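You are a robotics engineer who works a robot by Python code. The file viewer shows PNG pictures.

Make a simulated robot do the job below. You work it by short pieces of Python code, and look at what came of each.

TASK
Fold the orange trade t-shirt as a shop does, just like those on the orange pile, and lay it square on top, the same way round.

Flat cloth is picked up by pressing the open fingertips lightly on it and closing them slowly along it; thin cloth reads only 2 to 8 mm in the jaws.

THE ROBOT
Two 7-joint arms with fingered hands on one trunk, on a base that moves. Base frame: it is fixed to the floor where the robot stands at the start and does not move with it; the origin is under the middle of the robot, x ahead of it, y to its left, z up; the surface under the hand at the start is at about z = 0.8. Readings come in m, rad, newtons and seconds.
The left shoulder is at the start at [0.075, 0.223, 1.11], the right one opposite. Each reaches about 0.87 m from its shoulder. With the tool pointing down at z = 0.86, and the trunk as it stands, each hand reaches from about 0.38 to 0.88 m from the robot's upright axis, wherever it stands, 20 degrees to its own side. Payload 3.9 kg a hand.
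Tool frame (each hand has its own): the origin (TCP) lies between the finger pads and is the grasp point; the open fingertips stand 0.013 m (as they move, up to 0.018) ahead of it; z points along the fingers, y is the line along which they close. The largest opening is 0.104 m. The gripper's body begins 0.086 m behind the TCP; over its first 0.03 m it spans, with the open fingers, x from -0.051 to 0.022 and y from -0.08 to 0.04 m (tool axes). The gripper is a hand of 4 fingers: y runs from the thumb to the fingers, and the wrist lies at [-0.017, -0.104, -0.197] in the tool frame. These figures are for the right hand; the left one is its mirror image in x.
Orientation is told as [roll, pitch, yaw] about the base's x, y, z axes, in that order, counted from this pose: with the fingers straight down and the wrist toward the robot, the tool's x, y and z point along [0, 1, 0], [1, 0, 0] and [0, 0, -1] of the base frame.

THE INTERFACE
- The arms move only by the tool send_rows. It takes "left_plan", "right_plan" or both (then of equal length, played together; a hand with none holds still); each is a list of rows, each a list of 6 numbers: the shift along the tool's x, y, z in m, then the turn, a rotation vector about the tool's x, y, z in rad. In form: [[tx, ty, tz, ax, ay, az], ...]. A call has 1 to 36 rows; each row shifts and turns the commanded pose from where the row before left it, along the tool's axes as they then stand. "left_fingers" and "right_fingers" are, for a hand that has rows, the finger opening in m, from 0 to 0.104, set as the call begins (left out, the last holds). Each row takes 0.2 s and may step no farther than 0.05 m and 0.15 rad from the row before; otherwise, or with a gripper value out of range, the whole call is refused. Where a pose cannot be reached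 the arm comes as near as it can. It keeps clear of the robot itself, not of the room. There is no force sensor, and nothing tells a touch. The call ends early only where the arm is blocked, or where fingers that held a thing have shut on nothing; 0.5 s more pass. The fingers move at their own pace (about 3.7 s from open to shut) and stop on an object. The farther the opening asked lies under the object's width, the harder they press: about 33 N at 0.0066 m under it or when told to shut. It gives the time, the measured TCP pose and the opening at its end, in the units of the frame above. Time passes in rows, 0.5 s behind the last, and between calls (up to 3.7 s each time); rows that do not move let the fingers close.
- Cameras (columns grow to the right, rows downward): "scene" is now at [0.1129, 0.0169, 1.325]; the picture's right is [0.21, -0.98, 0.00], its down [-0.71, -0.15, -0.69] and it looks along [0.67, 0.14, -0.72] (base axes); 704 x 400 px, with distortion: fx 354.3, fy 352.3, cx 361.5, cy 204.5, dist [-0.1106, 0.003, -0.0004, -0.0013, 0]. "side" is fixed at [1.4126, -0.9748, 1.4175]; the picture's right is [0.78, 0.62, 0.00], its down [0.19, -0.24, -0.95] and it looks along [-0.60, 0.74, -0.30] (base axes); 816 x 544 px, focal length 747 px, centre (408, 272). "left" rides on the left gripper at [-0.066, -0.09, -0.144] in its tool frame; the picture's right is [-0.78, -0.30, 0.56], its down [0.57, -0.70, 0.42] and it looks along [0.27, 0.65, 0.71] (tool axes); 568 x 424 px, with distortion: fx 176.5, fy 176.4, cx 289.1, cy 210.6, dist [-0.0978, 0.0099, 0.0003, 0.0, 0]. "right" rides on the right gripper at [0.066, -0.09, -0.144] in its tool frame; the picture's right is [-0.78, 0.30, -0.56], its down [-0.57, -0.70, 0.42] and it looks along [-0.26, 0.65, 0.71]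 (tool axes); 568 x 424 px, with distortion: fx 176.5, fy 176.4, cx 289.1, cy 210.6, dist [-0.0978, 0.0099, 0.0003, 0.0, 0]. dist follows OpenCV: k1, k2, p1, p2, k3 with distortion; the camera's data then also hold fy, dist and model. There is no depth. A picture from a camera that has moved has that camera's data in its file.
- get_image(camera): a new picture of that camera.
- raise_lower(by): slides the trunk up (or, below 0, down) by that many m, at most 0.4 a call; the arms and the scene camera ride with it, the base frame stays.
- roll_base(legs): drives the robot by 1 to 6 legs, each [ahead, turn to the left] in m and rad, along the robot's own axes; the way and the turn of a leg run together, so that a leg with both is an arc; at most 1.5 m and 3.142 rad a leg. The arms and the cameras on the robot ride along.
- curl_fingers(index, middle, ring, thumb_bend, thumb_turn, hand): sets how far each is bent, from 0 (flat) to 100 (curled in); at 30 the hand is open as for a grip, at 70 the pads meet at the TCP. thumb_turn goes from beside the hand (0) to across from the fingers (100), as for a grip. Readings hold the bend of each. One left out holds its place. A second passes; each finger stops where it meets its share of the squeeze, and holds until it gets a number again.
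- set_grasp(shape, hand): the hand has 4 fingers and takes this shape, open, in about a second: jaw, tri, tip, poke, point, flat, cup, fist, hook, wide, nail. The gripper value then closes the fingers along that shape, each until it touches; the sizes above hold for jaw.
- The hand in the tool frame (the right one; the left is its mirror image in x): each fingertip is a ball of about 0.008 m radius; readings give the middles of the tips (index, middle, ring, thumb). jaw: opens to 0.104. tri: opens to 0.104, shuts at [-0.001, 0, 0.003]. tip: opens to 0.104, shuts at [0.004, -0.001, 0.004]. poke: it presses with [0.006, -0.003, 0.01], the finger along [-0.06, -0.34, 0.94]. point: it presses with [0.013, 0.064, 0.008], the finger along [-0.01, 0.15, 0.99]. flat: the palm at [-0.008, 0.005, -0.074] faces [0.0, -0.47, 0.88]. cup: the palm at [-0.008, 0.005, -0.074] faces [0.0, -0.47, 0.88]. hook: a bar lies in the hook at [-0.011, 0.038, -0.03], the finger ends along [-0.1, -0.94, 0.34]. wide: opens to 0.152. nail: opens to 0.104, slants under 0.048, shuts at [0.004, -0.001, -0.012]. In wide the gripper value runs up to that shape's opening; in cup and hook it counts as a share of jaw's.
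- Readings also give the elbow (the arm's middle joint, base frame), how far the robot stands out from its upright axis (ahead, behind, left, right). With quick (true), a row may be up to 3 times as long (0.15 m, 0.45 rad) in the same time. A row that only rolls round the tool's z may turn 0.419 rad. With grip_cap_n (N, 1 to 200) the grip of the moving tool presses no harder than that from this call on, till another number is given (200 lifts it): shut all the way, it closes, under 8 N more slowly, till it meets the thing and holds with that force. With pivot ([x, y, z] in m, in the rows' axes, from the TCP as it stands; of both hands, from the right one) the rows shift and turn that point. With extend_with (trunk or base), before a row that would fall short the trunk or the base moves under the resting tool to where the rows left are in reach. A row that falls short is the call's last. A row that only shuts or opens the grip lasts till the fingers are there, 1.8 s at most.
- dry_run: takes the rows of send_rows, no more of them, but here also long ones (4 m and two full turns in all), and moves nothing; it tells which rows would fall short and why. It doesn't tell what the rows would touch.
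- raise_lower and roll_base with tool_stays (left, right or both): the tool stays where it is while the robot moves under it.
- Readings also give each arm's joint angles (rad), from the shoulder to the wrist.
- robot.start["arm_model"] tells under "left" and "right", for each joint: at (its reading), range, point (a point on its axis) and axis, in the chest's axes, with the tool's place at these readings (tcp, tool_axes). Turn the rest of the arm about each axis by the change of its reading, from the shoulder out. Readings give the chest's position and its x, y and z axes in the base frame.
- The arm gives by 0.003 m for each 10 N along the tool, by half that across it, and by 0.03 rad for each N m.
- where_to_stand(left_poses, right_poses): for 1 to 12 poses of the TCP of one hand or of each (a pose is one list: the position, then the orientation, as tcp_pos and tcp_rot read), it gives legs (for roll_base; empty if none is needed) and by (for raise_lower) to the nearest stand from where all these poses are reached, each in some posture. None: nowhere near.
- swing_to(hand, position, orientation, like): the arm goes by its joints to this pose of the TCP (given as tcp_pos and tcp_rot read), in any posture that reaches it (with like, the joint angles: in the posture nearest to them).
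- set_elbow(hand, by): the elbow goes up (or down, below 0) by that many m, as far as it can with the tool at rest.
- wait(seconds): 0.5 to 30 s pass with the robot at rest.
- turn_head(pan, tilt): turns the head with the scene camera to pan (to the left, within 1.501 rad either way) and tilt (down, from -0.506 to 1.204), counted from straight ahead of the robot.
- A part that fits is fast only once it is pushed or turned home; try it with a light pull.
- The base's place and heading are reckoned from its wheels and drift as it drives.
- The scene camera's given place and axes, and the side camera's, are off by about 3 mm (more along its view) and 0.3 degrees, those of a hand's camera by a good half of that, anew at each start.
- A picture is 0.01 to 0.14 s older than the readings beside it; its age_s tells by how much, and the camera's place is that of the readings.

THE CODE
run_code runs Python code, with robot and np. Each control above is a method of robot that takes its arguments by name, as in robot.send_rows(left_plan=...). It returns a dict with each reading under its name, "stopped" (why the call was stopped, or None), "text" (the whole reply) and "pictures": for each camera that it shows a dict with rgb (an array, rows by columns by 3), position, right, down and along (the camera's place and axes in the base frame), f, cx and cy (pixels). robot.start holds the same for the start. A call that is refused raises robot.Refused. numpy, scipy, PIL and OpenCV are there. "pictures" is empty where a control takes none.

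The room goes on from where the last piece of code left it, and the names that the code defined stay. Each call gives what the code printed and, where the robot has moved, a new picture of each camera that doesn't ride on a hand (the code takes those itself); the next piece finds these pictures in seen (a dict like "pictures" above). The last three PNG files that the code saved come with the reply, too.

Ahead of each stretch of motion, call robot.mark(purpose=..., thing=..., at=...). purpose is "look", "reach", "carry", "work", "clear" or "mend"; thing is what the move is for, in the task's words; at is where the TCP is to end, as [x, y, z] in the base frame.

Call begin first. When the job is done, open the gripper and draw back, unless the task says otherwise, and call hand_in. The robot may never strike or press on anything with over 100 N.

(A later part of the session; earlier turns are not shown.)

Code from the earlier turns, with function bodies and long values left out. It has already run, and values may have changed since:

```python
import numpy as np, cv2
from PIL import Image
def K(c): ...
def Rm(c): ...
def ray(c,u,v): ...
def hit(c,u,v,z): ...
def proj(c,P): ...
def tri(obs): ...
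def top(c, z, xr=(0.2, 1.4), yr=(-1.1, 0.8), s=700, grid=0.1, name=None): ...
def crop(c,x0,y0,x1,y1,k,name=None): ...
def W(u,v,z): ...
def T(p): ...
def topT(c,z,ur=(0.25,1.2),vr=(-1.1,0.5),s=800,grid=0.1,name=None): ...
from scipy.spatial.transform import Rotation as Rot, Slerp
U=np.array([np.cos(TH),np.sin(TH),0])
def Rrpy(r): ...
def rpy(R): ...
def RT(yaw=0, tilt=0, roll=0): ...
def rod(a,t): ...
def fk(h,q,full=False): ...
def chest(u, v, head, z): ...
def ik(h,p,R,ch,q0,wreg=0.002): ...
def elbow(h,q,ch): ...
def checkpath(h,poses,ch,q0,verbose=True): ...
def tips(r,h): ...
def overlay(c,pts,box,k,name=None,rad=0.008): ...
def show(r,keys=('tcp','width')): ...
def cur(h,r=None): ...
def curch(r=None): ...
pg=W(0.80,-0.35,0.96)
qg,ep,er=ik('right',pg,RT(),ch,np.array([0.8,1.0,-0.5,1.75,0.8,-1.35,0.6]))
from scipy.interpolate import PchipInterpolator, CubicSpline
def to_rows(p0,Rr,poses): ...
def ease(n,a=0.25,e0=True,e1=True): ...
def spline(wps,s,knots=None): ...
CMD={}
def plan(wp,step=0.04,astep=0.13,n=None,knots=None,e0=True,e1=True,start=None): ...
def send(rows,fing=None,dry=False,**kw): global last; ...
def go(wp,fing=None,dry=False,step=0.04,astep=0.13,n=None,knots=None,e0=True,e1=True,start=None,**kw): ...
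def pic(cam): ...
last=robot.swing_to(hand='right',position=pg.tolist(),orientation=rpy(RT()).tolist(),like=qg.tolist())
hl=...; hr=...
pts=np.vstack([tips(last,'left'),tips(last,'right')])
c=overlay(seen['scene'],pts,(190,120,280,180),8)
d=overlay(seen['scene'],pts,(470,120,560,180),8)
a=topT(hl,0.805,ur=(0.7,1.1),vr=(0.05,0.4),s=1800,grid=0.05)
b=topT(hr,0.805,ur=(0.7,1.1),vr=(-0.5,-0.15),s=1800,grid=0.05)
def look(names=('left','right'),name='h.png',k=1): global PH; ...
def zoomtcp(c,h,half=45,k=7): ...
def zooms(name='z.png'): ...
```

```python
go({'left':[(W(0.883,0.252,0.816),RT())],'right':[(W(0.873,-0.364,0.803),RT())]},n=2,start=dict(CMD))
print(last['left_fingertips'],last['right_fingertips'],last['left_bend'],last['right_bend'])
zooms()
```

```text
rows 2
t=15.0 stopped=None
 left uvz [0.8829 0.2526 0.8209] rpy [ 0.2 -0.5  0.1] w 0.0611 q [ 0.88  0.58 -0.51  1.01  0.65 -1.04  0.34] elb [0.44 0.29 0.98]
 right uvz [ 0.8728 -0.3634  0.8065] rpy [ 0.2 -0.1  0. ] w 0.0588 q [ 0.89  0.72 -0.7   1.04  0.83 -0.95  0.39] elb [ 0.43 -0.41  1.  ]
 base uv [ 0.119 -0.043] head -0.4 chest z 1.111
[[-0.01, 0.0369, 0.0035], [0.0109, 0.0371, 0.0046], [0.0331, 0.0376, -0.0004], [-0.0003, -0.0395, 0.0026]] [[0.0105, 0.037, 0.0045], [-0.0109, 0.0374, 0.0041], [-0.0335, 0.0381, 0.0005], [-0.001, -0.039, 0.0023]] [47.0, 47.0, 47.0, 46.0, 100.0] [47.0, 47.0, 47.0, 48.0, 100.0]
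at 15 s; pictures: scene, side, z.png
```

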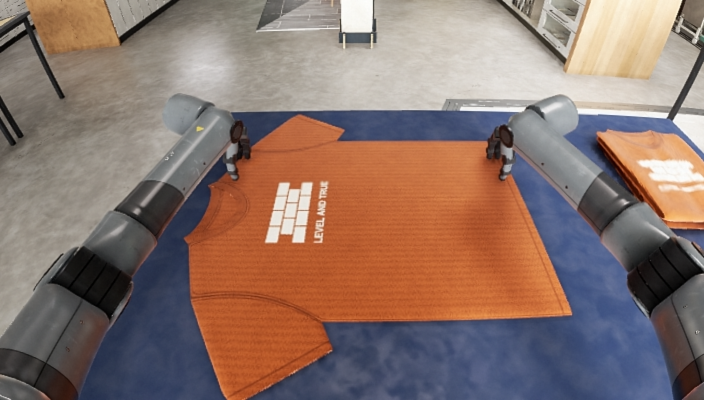

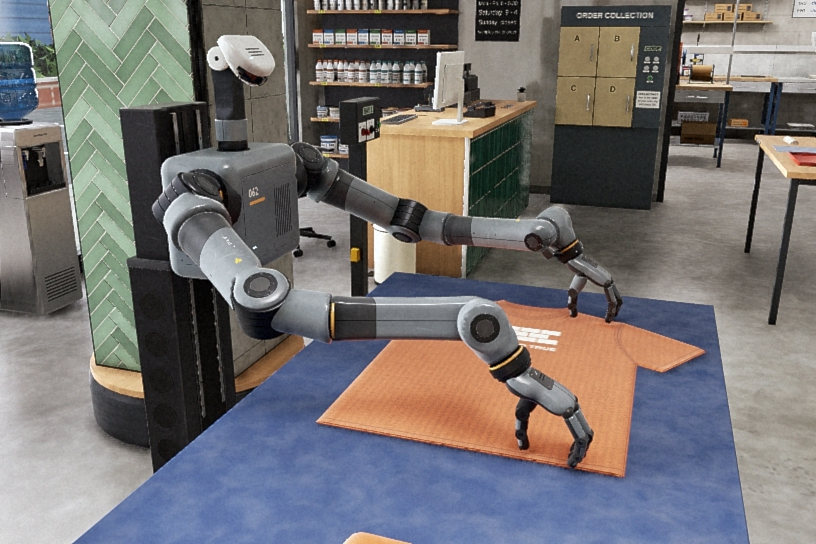

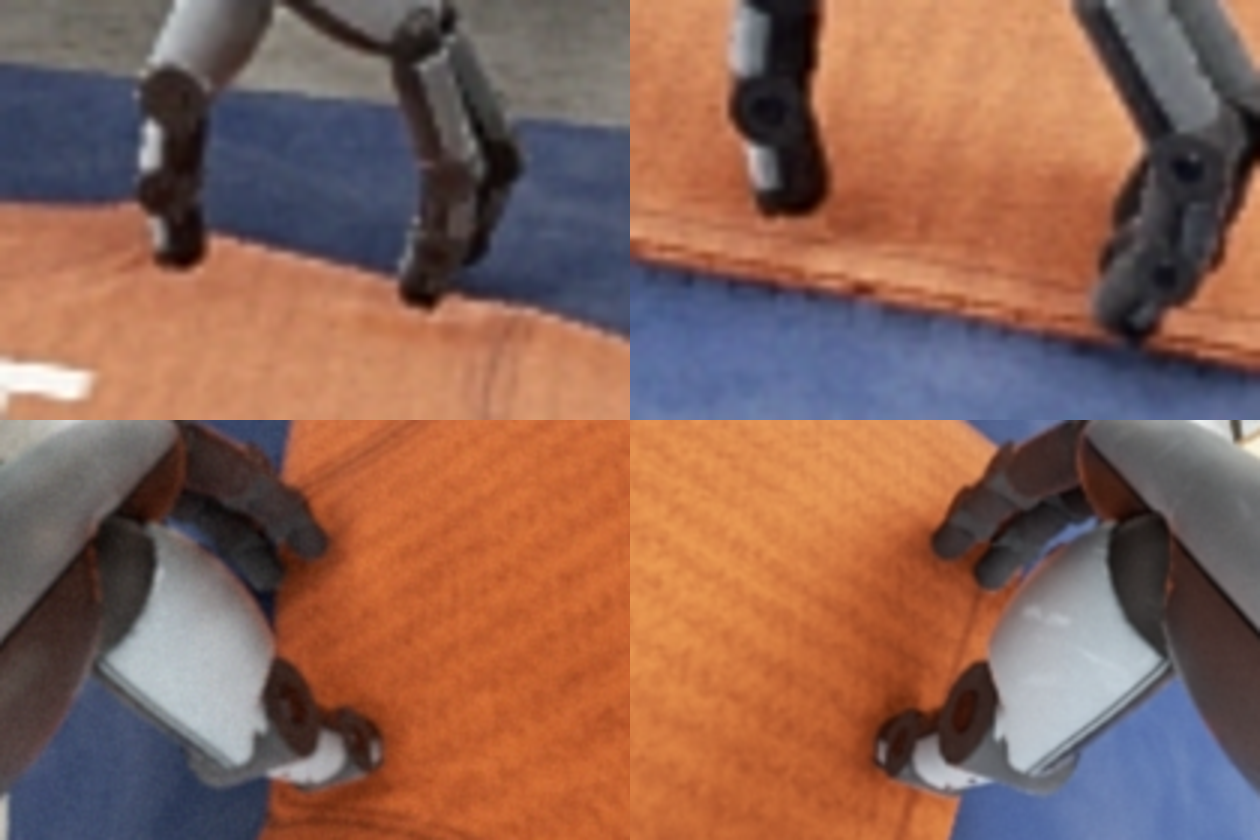

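```python
ZR=[0.]*6
send({'left':[ZR]*2,'right':[ZR]*2},fing={'left':0.0,'right':0.0})
print(last['text'])
zooms()
```

```text
t=18.8 stopped=None
 left uvz [0.8823 0.2508 0.8222] rpy [ 0.1 -0.4  0. ] w 0.0000 q [ 0.88  0.58 -0.51  1.01  0.66 -1.05  0.34] elb [0.44 0.29 0.98]
 right uvz [ 0.8725 -0.3633  0.808 ] rpy [ 0.3 -0.4  0.1] w 0.0000 q [ 0.89  0.72 -0.7   1.04  0.83 -0.95  0.39] elb [ 0.43 -0.41  1.  ]
 base uv [ 0.119 -0.043] head -0.4 chest z 1.111
time_s: 18.8
left_tcp_pos: [0.7452, 0.5349, 0.8222]
left_tcp_rot: [0.002, -0.007, 0.346]
left_width: 0.0
left_shape: jaw
left_bend: [70.0, 70.0, 72.0, 70.0, 100.0]
left_fingertips: [[-0.0075, 0.0053, 0.005], [0.0108, 0.0049, 0.0047], [0.0295, 0.0009, 0.001], [0.0011, -0.0107, 0.0025]]
left_joint angles: [0.88, 0.581, -0.511, 1.007, 0.658, -1.049, 0.342]
left_elbow: [0.3169, 0.4199, 0.984]
right_tcp_pos: [0.944, -0.0463, 0.808]
right_tcp_rot: [0.005, -0.007, 0.347]
right_width: 0.0
right_shape: jaw
right_bend: [70.0, 71.0, 72.0, 70.0, 100.0]
right_fingertips: [[0.0067, 0.001, 0.004], [-0.011, 0.0021, 0.0047], [-0.0286, 0.0011, 0.0011], [-0.0009, -0.0113, 0.0026]]
right_joint angles: [0.887, 0.717, -0.7, 1.044, 0.834, -0.953, 0.391]
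right_elbow: [0.542, -0.2361, 0.9989]
left joints allow a turn about the tool's z of: [0.698, -1.222]
right joints allow a turn about the tool's z of: [1.222, -0.698]
trunk travel left (down, up): [-0.562, 0.378]
robot x, y, heading: [0.1262, 0.0001, 0.338]
stands out: [0.8, 0.24, 0.41, 0.44]
chest position: [0.1132, -0.0051, 1.1112]
chest axes: [[0.9419, 0.3355, 0.0135], [-0.3356, 0.942, 0.0002], [-0.0127, -0.0048, 0.9999]]
head pan, tilt: [0.0, 0.798]
at 19 s; pictures: scene, side, z.png
```

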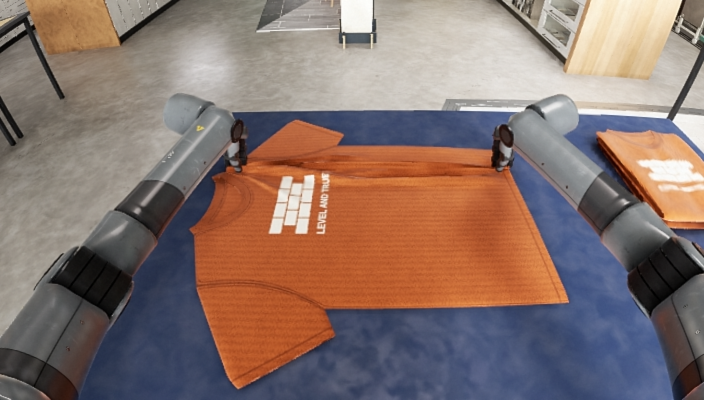

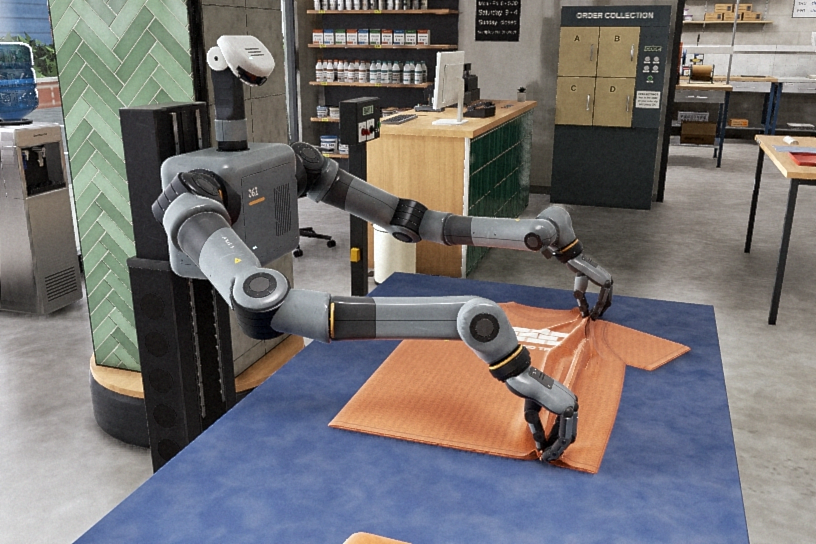

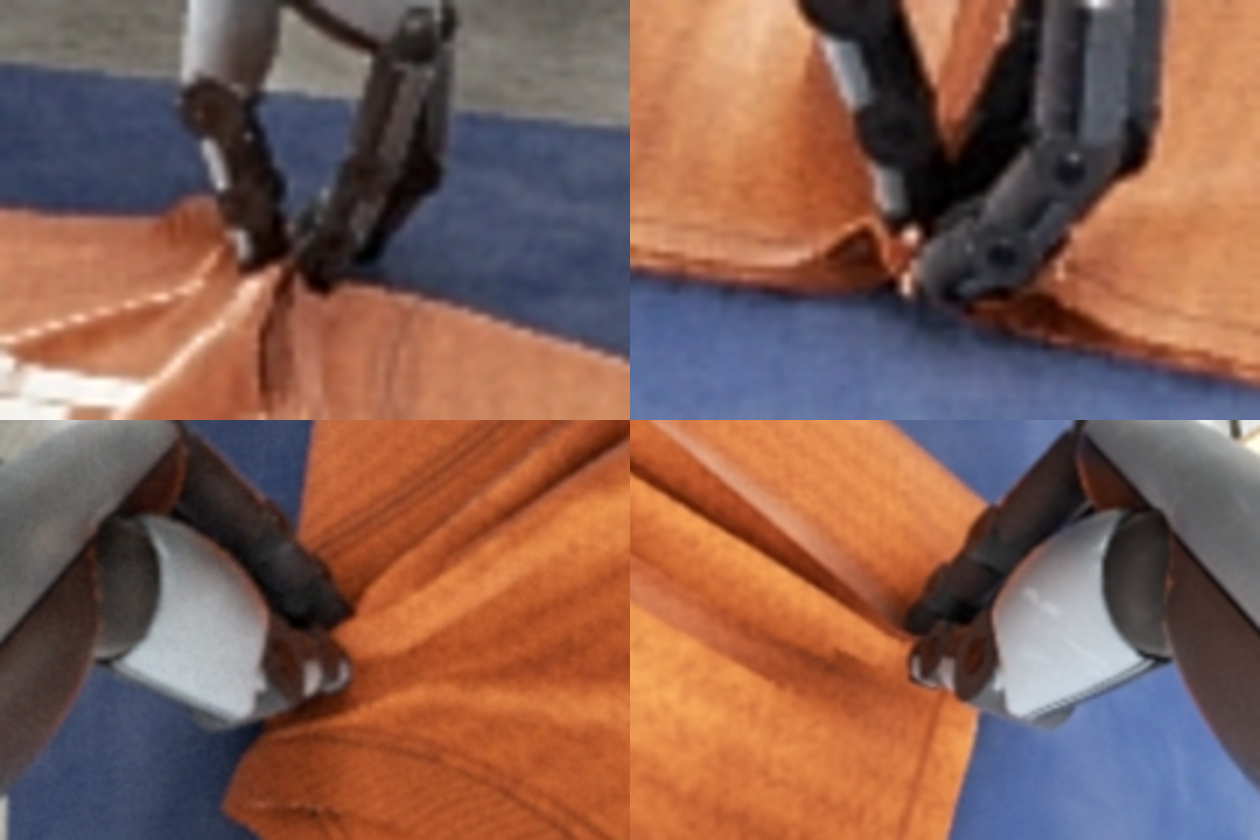

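```python
robot.mark(purpose='work',thing='orange t-shirt: fold the first side and turn it face down',at=W(0.45,-0.36,0.82).tolist())
ZL=0.821-0.807  # told height difference left - right at touch
go({'left':[(W(0.885,0.254,0.90+ZL),RT(0,5))],'right':[(W(0.875,-0.366,0.90),RT(0,5))]},step=0.025,start=dict(CMD))
zooms()
```

```text
rows 5
t=20.3 stopped=None
 left uvz [0.8844 0.2545 0.9133] rpy [ 0.4 -5.3 -0.3] w 0.0000 q [ 0.89  0.66 -0.44  1.2   0.65 -1.17  0.37] elb [0.44 0.31 1.  ]
 right uvz [ 0.8749 -0.3658  0.9002] rpy [ 0.1 -5.   0.2] w 0.0000 q [ 0.91  0.84 -0.64  1.24  0.84 -1.05  0.45] elb [ 0.42 -0.43  1.02]
 base uv [ 0.119 -0.043] head -0.4 chest z 1.111
at 22 s; pictures: scene, side, z.png
```

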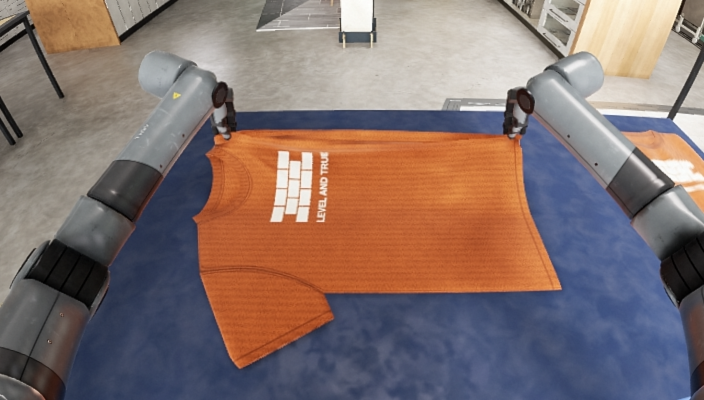

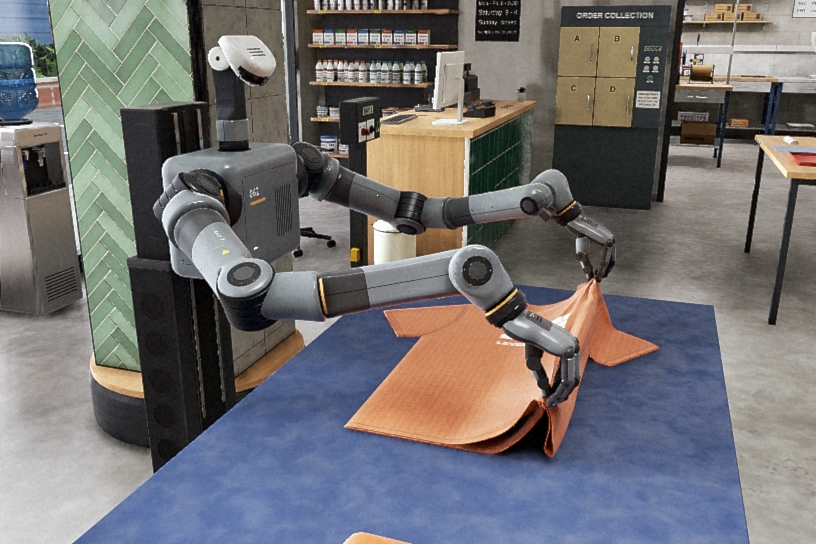

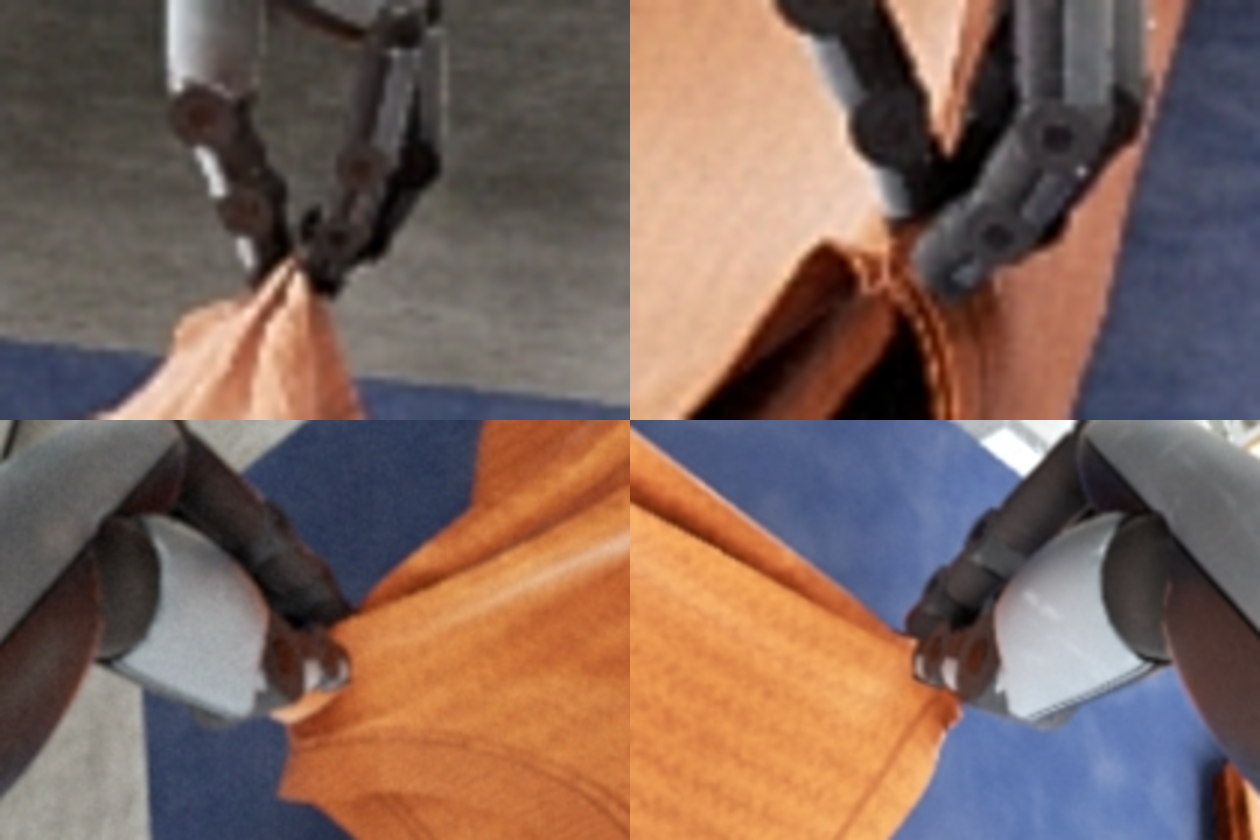

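```python
last=robot.raise_lower(by=0.19); show(last)
wp={'left':[(W(0.95,0.254,1.21+ZL),RT(0,25)),(W(1.005,0.254,1.325+ZL),RT(0,40))],'right':[(W(0.94,-0.366,1.21),RT(0,25)),(W(0.995,-0.366,1.325),RT(0,40))]}
r=go(wp,dry=True,step=0.035)
if 'every row' in r['text']: go(wp,step=0.035)
zooms()
```

```text
t=29.1 stopped=None
 left uvz [0.8851 0.2542 1.1014] rpy [ 0.3 -5.3 -0.3] w 0.0000 q [ 0.9   0.67 -0.46  1.19  0.66 -1.15  0.38] elb [0.44 0.31 1.19]
 right uvz [ 0.8749 -0.3657  1.0884] rpy [ 0.1 -4.9  0.2] w 0.0000 q [ 0.92  0.84 -0.66  1.24  0.85 -1.04  0.45] elb [ 0.42 -0.43  1.22]
 base uv [ 0.119 -0.043] head -0.4 chest z 1.301
rows 10
DRY every row is in reach
left fingertips at the last pose, as now bent (base frame): [[0.868, 0.576, 1.34], [0.863, 0.593, 1.339], [0.851, 0.608, 1.34], [0.853, 0.579, 1.331]]
right fingertips at the last pose, as now bent (base frame): [[1.061, -0.001, 1.325], [1.069, -0.018, 1.325], [1.072, -0.036, 1.326], [1.056, -0.011, 1.318]]
rows 10
t=32.2 stopped=None
 left uvz [1.0054 0.2541 1.3403] rpy [ -0.2 -39.7   0.4] w 0.0000 q [ 1.31  0.59 -0.43  0.76  0.52 -0.65  0.33] elb [0.49 0.26 1.29]
 right uvz [ 0.9945 -0.3671  1.3264] rpy [  0.1 -39.9  -0.2] w 0.0000 q [ 1.25  0.72 -0.58  0.87  0.64 -0.61  0.41] elb [ 0.47 -0.38  1.28]
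 base uv [ 0.119 -0.043] head -0.4 chest z 1.301
at 34 s; pictures: scene, side, z.png
```

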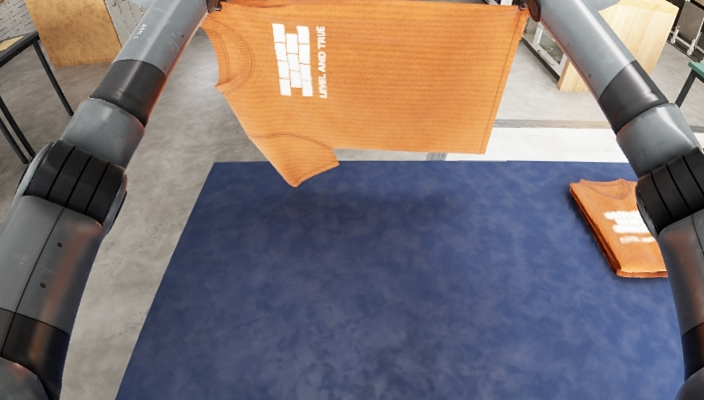

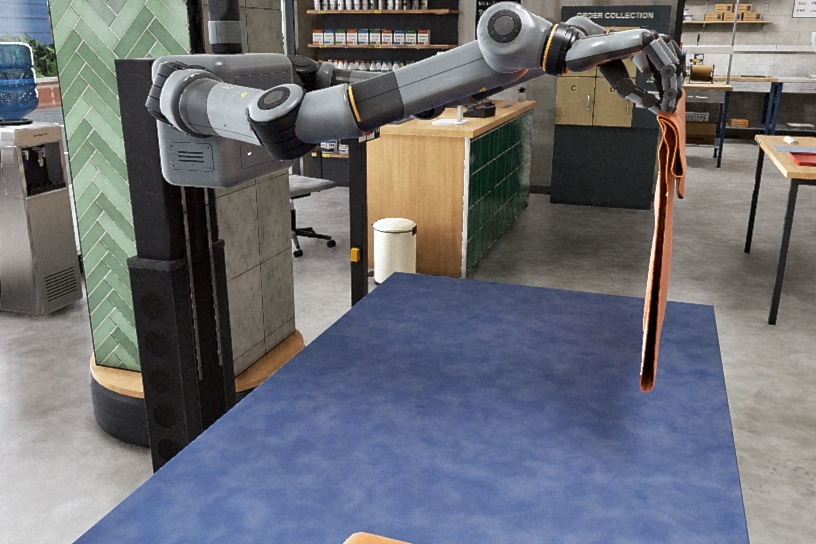

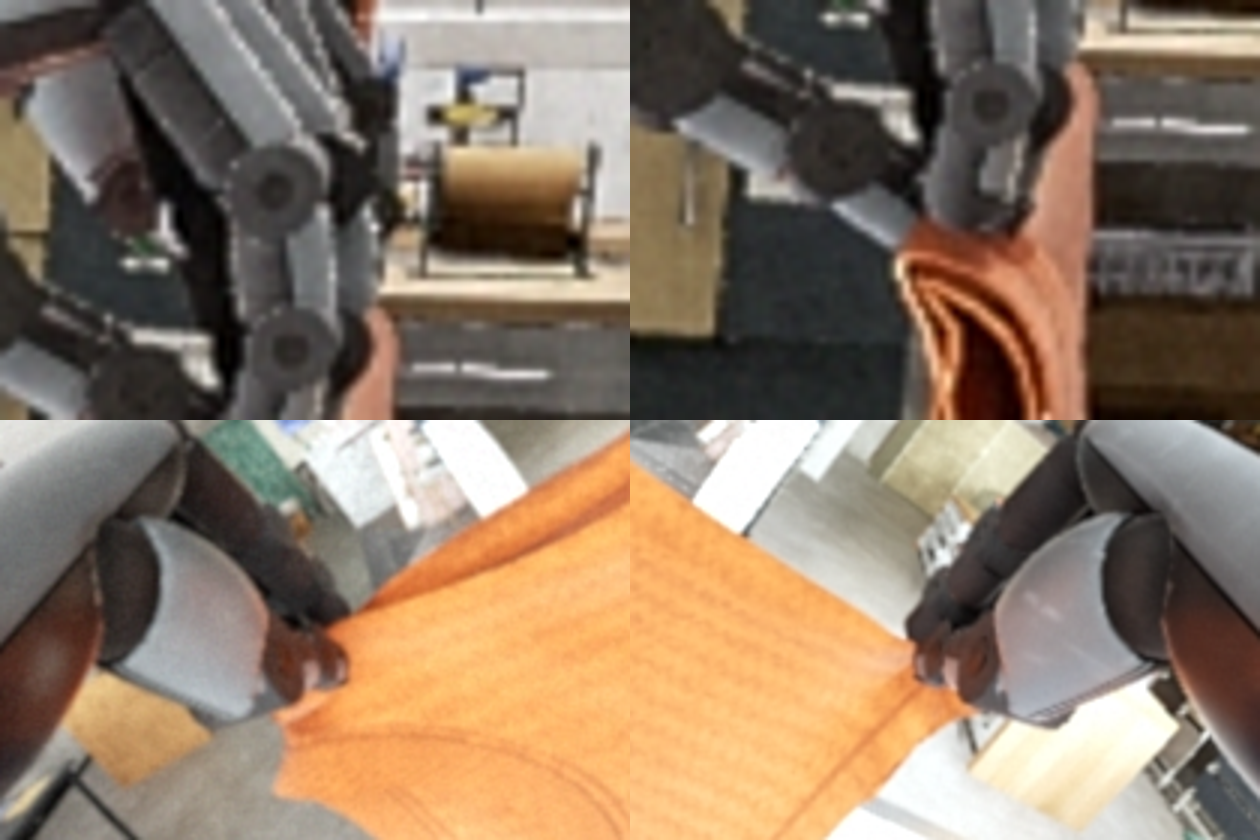

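```python
sN=seen['scene']; dN=seen['side']
P,e=tri([(sN,486.5,153),(dN,647,389)]); print(T(P),e)
for uu in (0.95,0.97,0.99):
    r_=ray(sN,294,187); t=(uu-sN['position']@U)/(r_@U); print(T(sN['position']+t*r_))
path=[(0.92,1.295,38),(0.81,1.215,34),(0.67,1.085,28),(0.55,0.96,24),(0.465,0.865,20),(0.435,0.83,20)]
wp={'left':[(W(u+0.01,0.254,z+ZL),RT(0,t)) for u,z,t in path],'right':[(W(u,-0.366,z),RT(0,t)) for u,z,t in path]}
r=go(wp,dry=True,step=0.035)
crop(dN,590,20,750,420,3,'a.png');
```

```text
[ 1.00832616 -0.38841136  0.9420013 ] [array([-0.2, -0.7]), array([-1.1,  1. ])]
[0.95       0.13875432 0.86673523]
[0.97       0.14383884 0.84858921]
[0.99       0.14892336 0.8304432 ]
rows 27
DRY every row is in reach
left fingertips at the last pose, as now bent (base frame): [[0.342, 0.387, 0.84], [0.337, 0.404, 0.838], [0.324, 0.419, 0.842], [0.325, 0.389, 0.837]]
right fingertips at the last pose, as now bent (base frame): [[0.533, -0.188, 0.826], [0.541, -0.204, 0.825], [0.545, -0.222, 0.828], [0.529, -0.199, 0.823]]
at 35 s; pictures: scene, side, a.png
```

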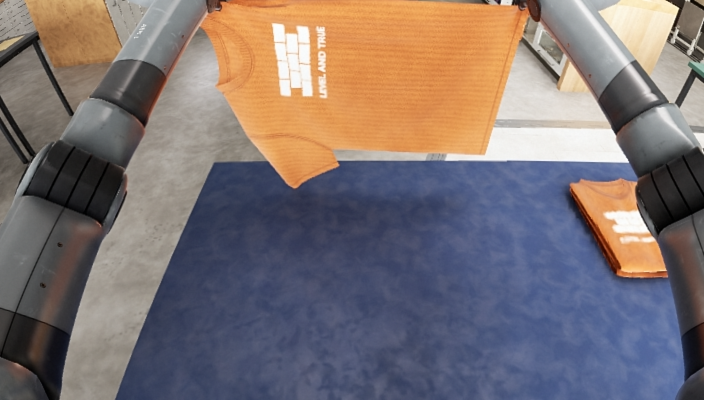

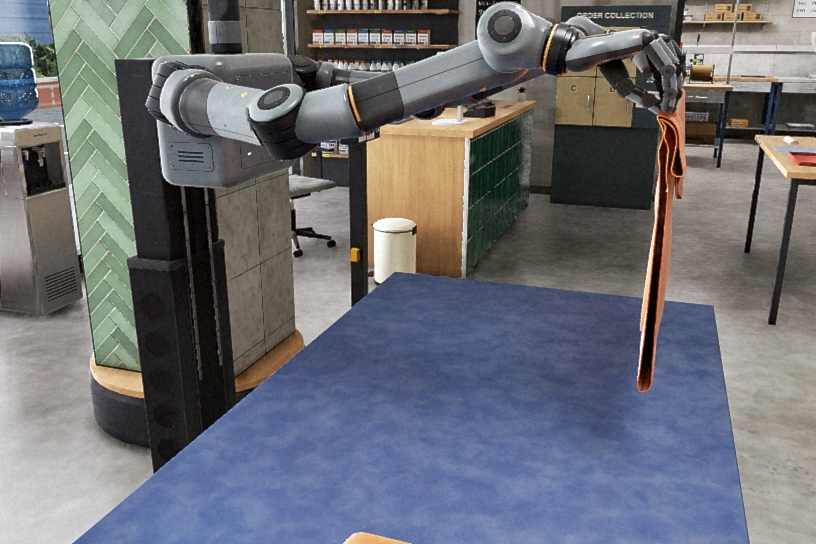

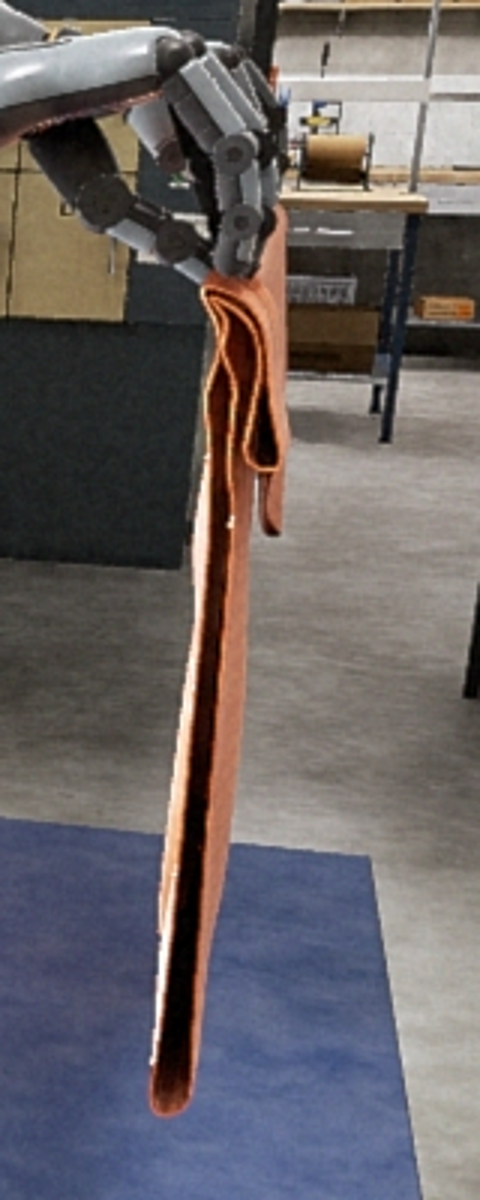

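```python
path=[(0.94,1.295,38),(0.84,1.22,35),(0.74,1.13,31)]
wp={'left':[(W(u+0.01,0.254,z+ZL),RT(0,t)) for u,z,t in path],'right':[(W(u,-0.366,z),RT(0,t)) for u,z,t in path]}
r=go(wp,step=0.032)
```

```text
rows 13
t=38.1 stopped=None
 left uvz [0.7508 0.2551 1.1427] rpy [ -0.1 -31.4  -0. ] w 0.0000 q [ 0.2   0.81 -0.19  2.06  0.24 -0.95  0.68] elb [0.27 0.38 1.11]
 right uvz [ 0.741  -0.3651  1.1286] rpy [ -0.2 -31.3   0.3] w 0.0000 q [ 0.14  1.05 -0.26  2.06  0.26 -0.79  0.89] elb [ 0.25 -0.51  1.16]
 base uv [ 0.119 -0.043] head -0.4 chest z 1.301
at 38 s; pictures: scene, side
```

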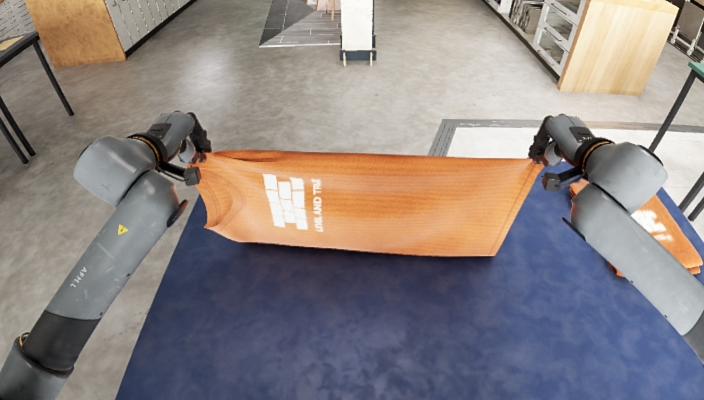

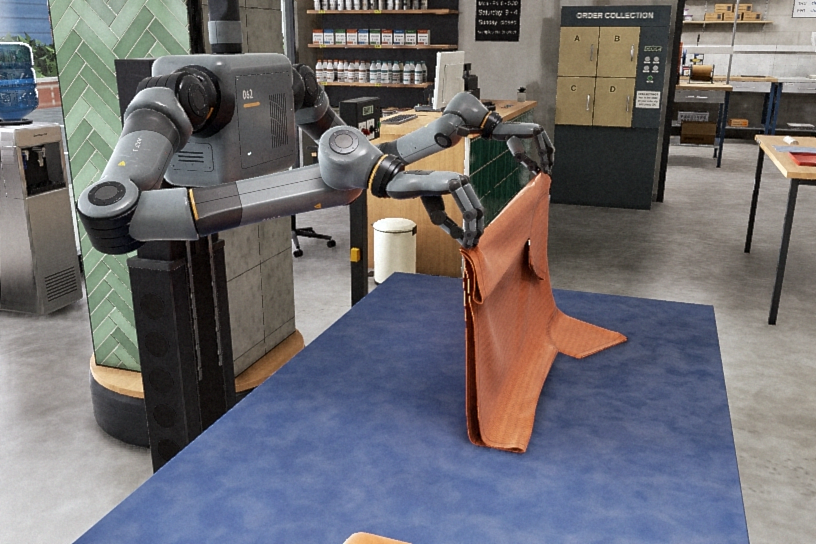

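```python
path=[(0.64,1.04,28),(0.54,0.94,25),(0.465,0.858,22),(0.435,0.824,20)]
wp={'left':[(W(u+0.01,0.254,z+ZL),RT(0,t)) for u,z,t in path],'right':[(W(u,-0.366,z),RT(0,t)) for u,z,t in path]}
r=go(wp,step=0.032,start=dict(CMD))
zooms()
```

```text
rows 17
t=43.5 stopped=None
 left uvz [0.446  0.2551 0.8366] rpy [  0.1 -20.2   0.1] w 0.0000 q [-0.88  0.36 -0.22  2.1  -0.33 -0.22  0.57] elb [-0.03  0.25  1.11]
 right uvz [ 0.4377 -0.3646  0.822 ] rpy [ -0.1 -20.4  -0.1] w 0.0000 q [-0.87  0.43 -0.18  2.   -0.45 -0.12  0.77] elb [-0.03 -0.35  1.12]
 base uv [ 0.119 -0.043] head -0.4 chest z 1.301
at 44 s; pictures: scene, side, z.png
```

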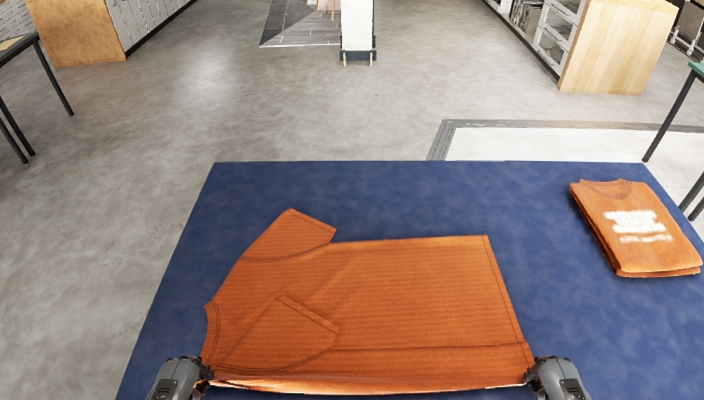

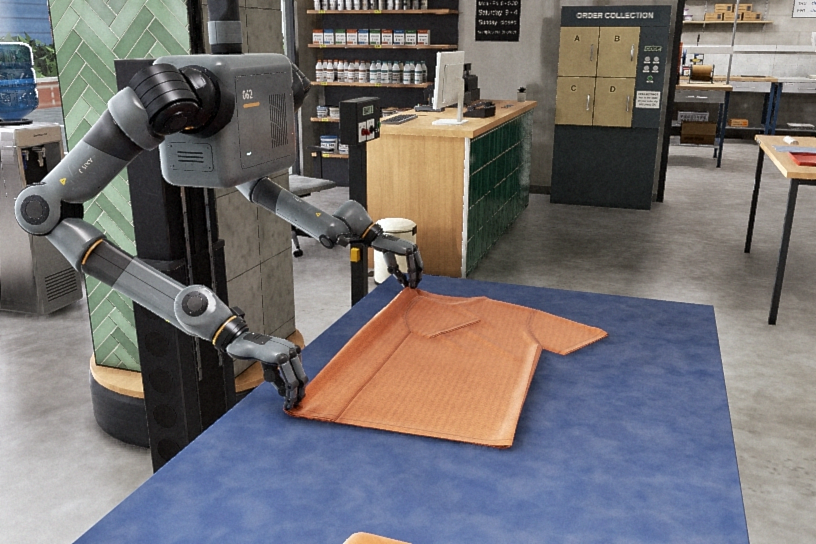

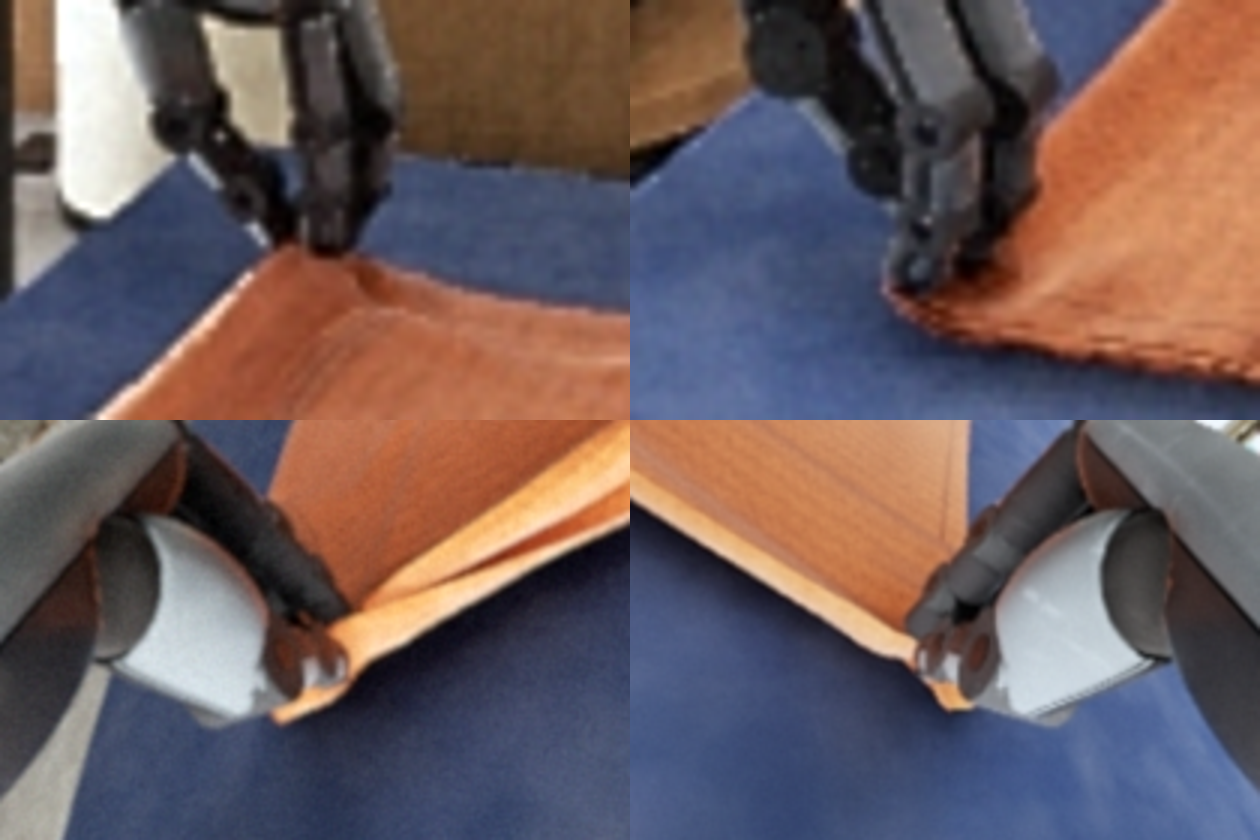

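```python
robot.mark(purpose='clear',thing='orange t-shirt',at=W(0.44,-0.37,0.92).tolist())
def cat(*segs):
    out={}
    for s in segs:
        for h,p in s.items(): out.setdefault(h,[]).extend(p)
    return out
def runposes(poses,fing=None,start=None,dry=False,**kw):
    start=start or {h:cur(h) for h in poses}
    rows={h:to_rows(*start[h],poses[h]) for h in poses}
    A=np.vstack(list(rows.values())); print('rows',len(A)//len(rows),'max',np.linalg.norm(A[:,:3],axis=1).max().round(3),np.linalg.norm(A[:,3:],axis=1).max().round(3))
    r=send(rows,fing,dry,**kw)
    if not dry:
        for h in poses: CMD[h]=poses[h][-1]
    return r
def ends(poses): return {h:p[-1] for h,p in poses.items()}
s0=dict(CMD)
p1,_=plan({'left':[(W(0.435,0.254,0.828+ZL),RT(0,20))],'right':[(W(0.425,-0.366,0.828),RT(0,20))]},n=5,start=s0,e1=False)
p2,_=plan({'left':[(W(0.43,0.262,0.86+ZL),RT(0,18)),(W(0.46,0.27,0.90+ZL),RT(0,10))],'right':[(W(0.42,-0.374,0.86),RT(0,18)),(W(0.45,-0.385,0.90),RT(0,10))]},step=0.025,start=ends(p1))
runposes(cat(p1,p2),fing={'left':0.05,'right':0.05},start=s0)
sN=pic('scene'); dN=pic('side')
topT(sN,0.806,ur=(0.3,1.05),vr=(-0.5,0.45),s=1300,grid=0.05,name='a.png'); topT(dN,0.806,ur=(0.3,1.05),vr=(-0.5,0.45),s=1300,grid=0.05,name='b.png');
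topT(sN,0.834,ur=(0.6,1.15),vr=(-1.05,-0.55),s=1600,grid=0.05,name='c.png');
```

```text
rows 9 max 0.025 0.065
t=46.7 stopped=None
 left uvz [0.4607 0.2719 0.9117] rpy [  0.2 -10.2   0. ] w 0.0503 q [-0.83  0.77 -0.17  2.38 -0.04 -0.64  0.7 ] elb [0.   0.36 1.16]
 right uvz [ 0.4517 -0.3842  0.8978] rpy [  0.1 -10.2   0. ] w 0.0496 q [-0.88  0.97 -0.15  2.3  -0.15 -0.49  0.98] elb [ 0.01 -0.48  1.2 ]
 base uv [ 0.119 -0.043] head -0.4 chest z 1.301
at 47 s; pictures: scene, side, a.png, b.png, c.png
```

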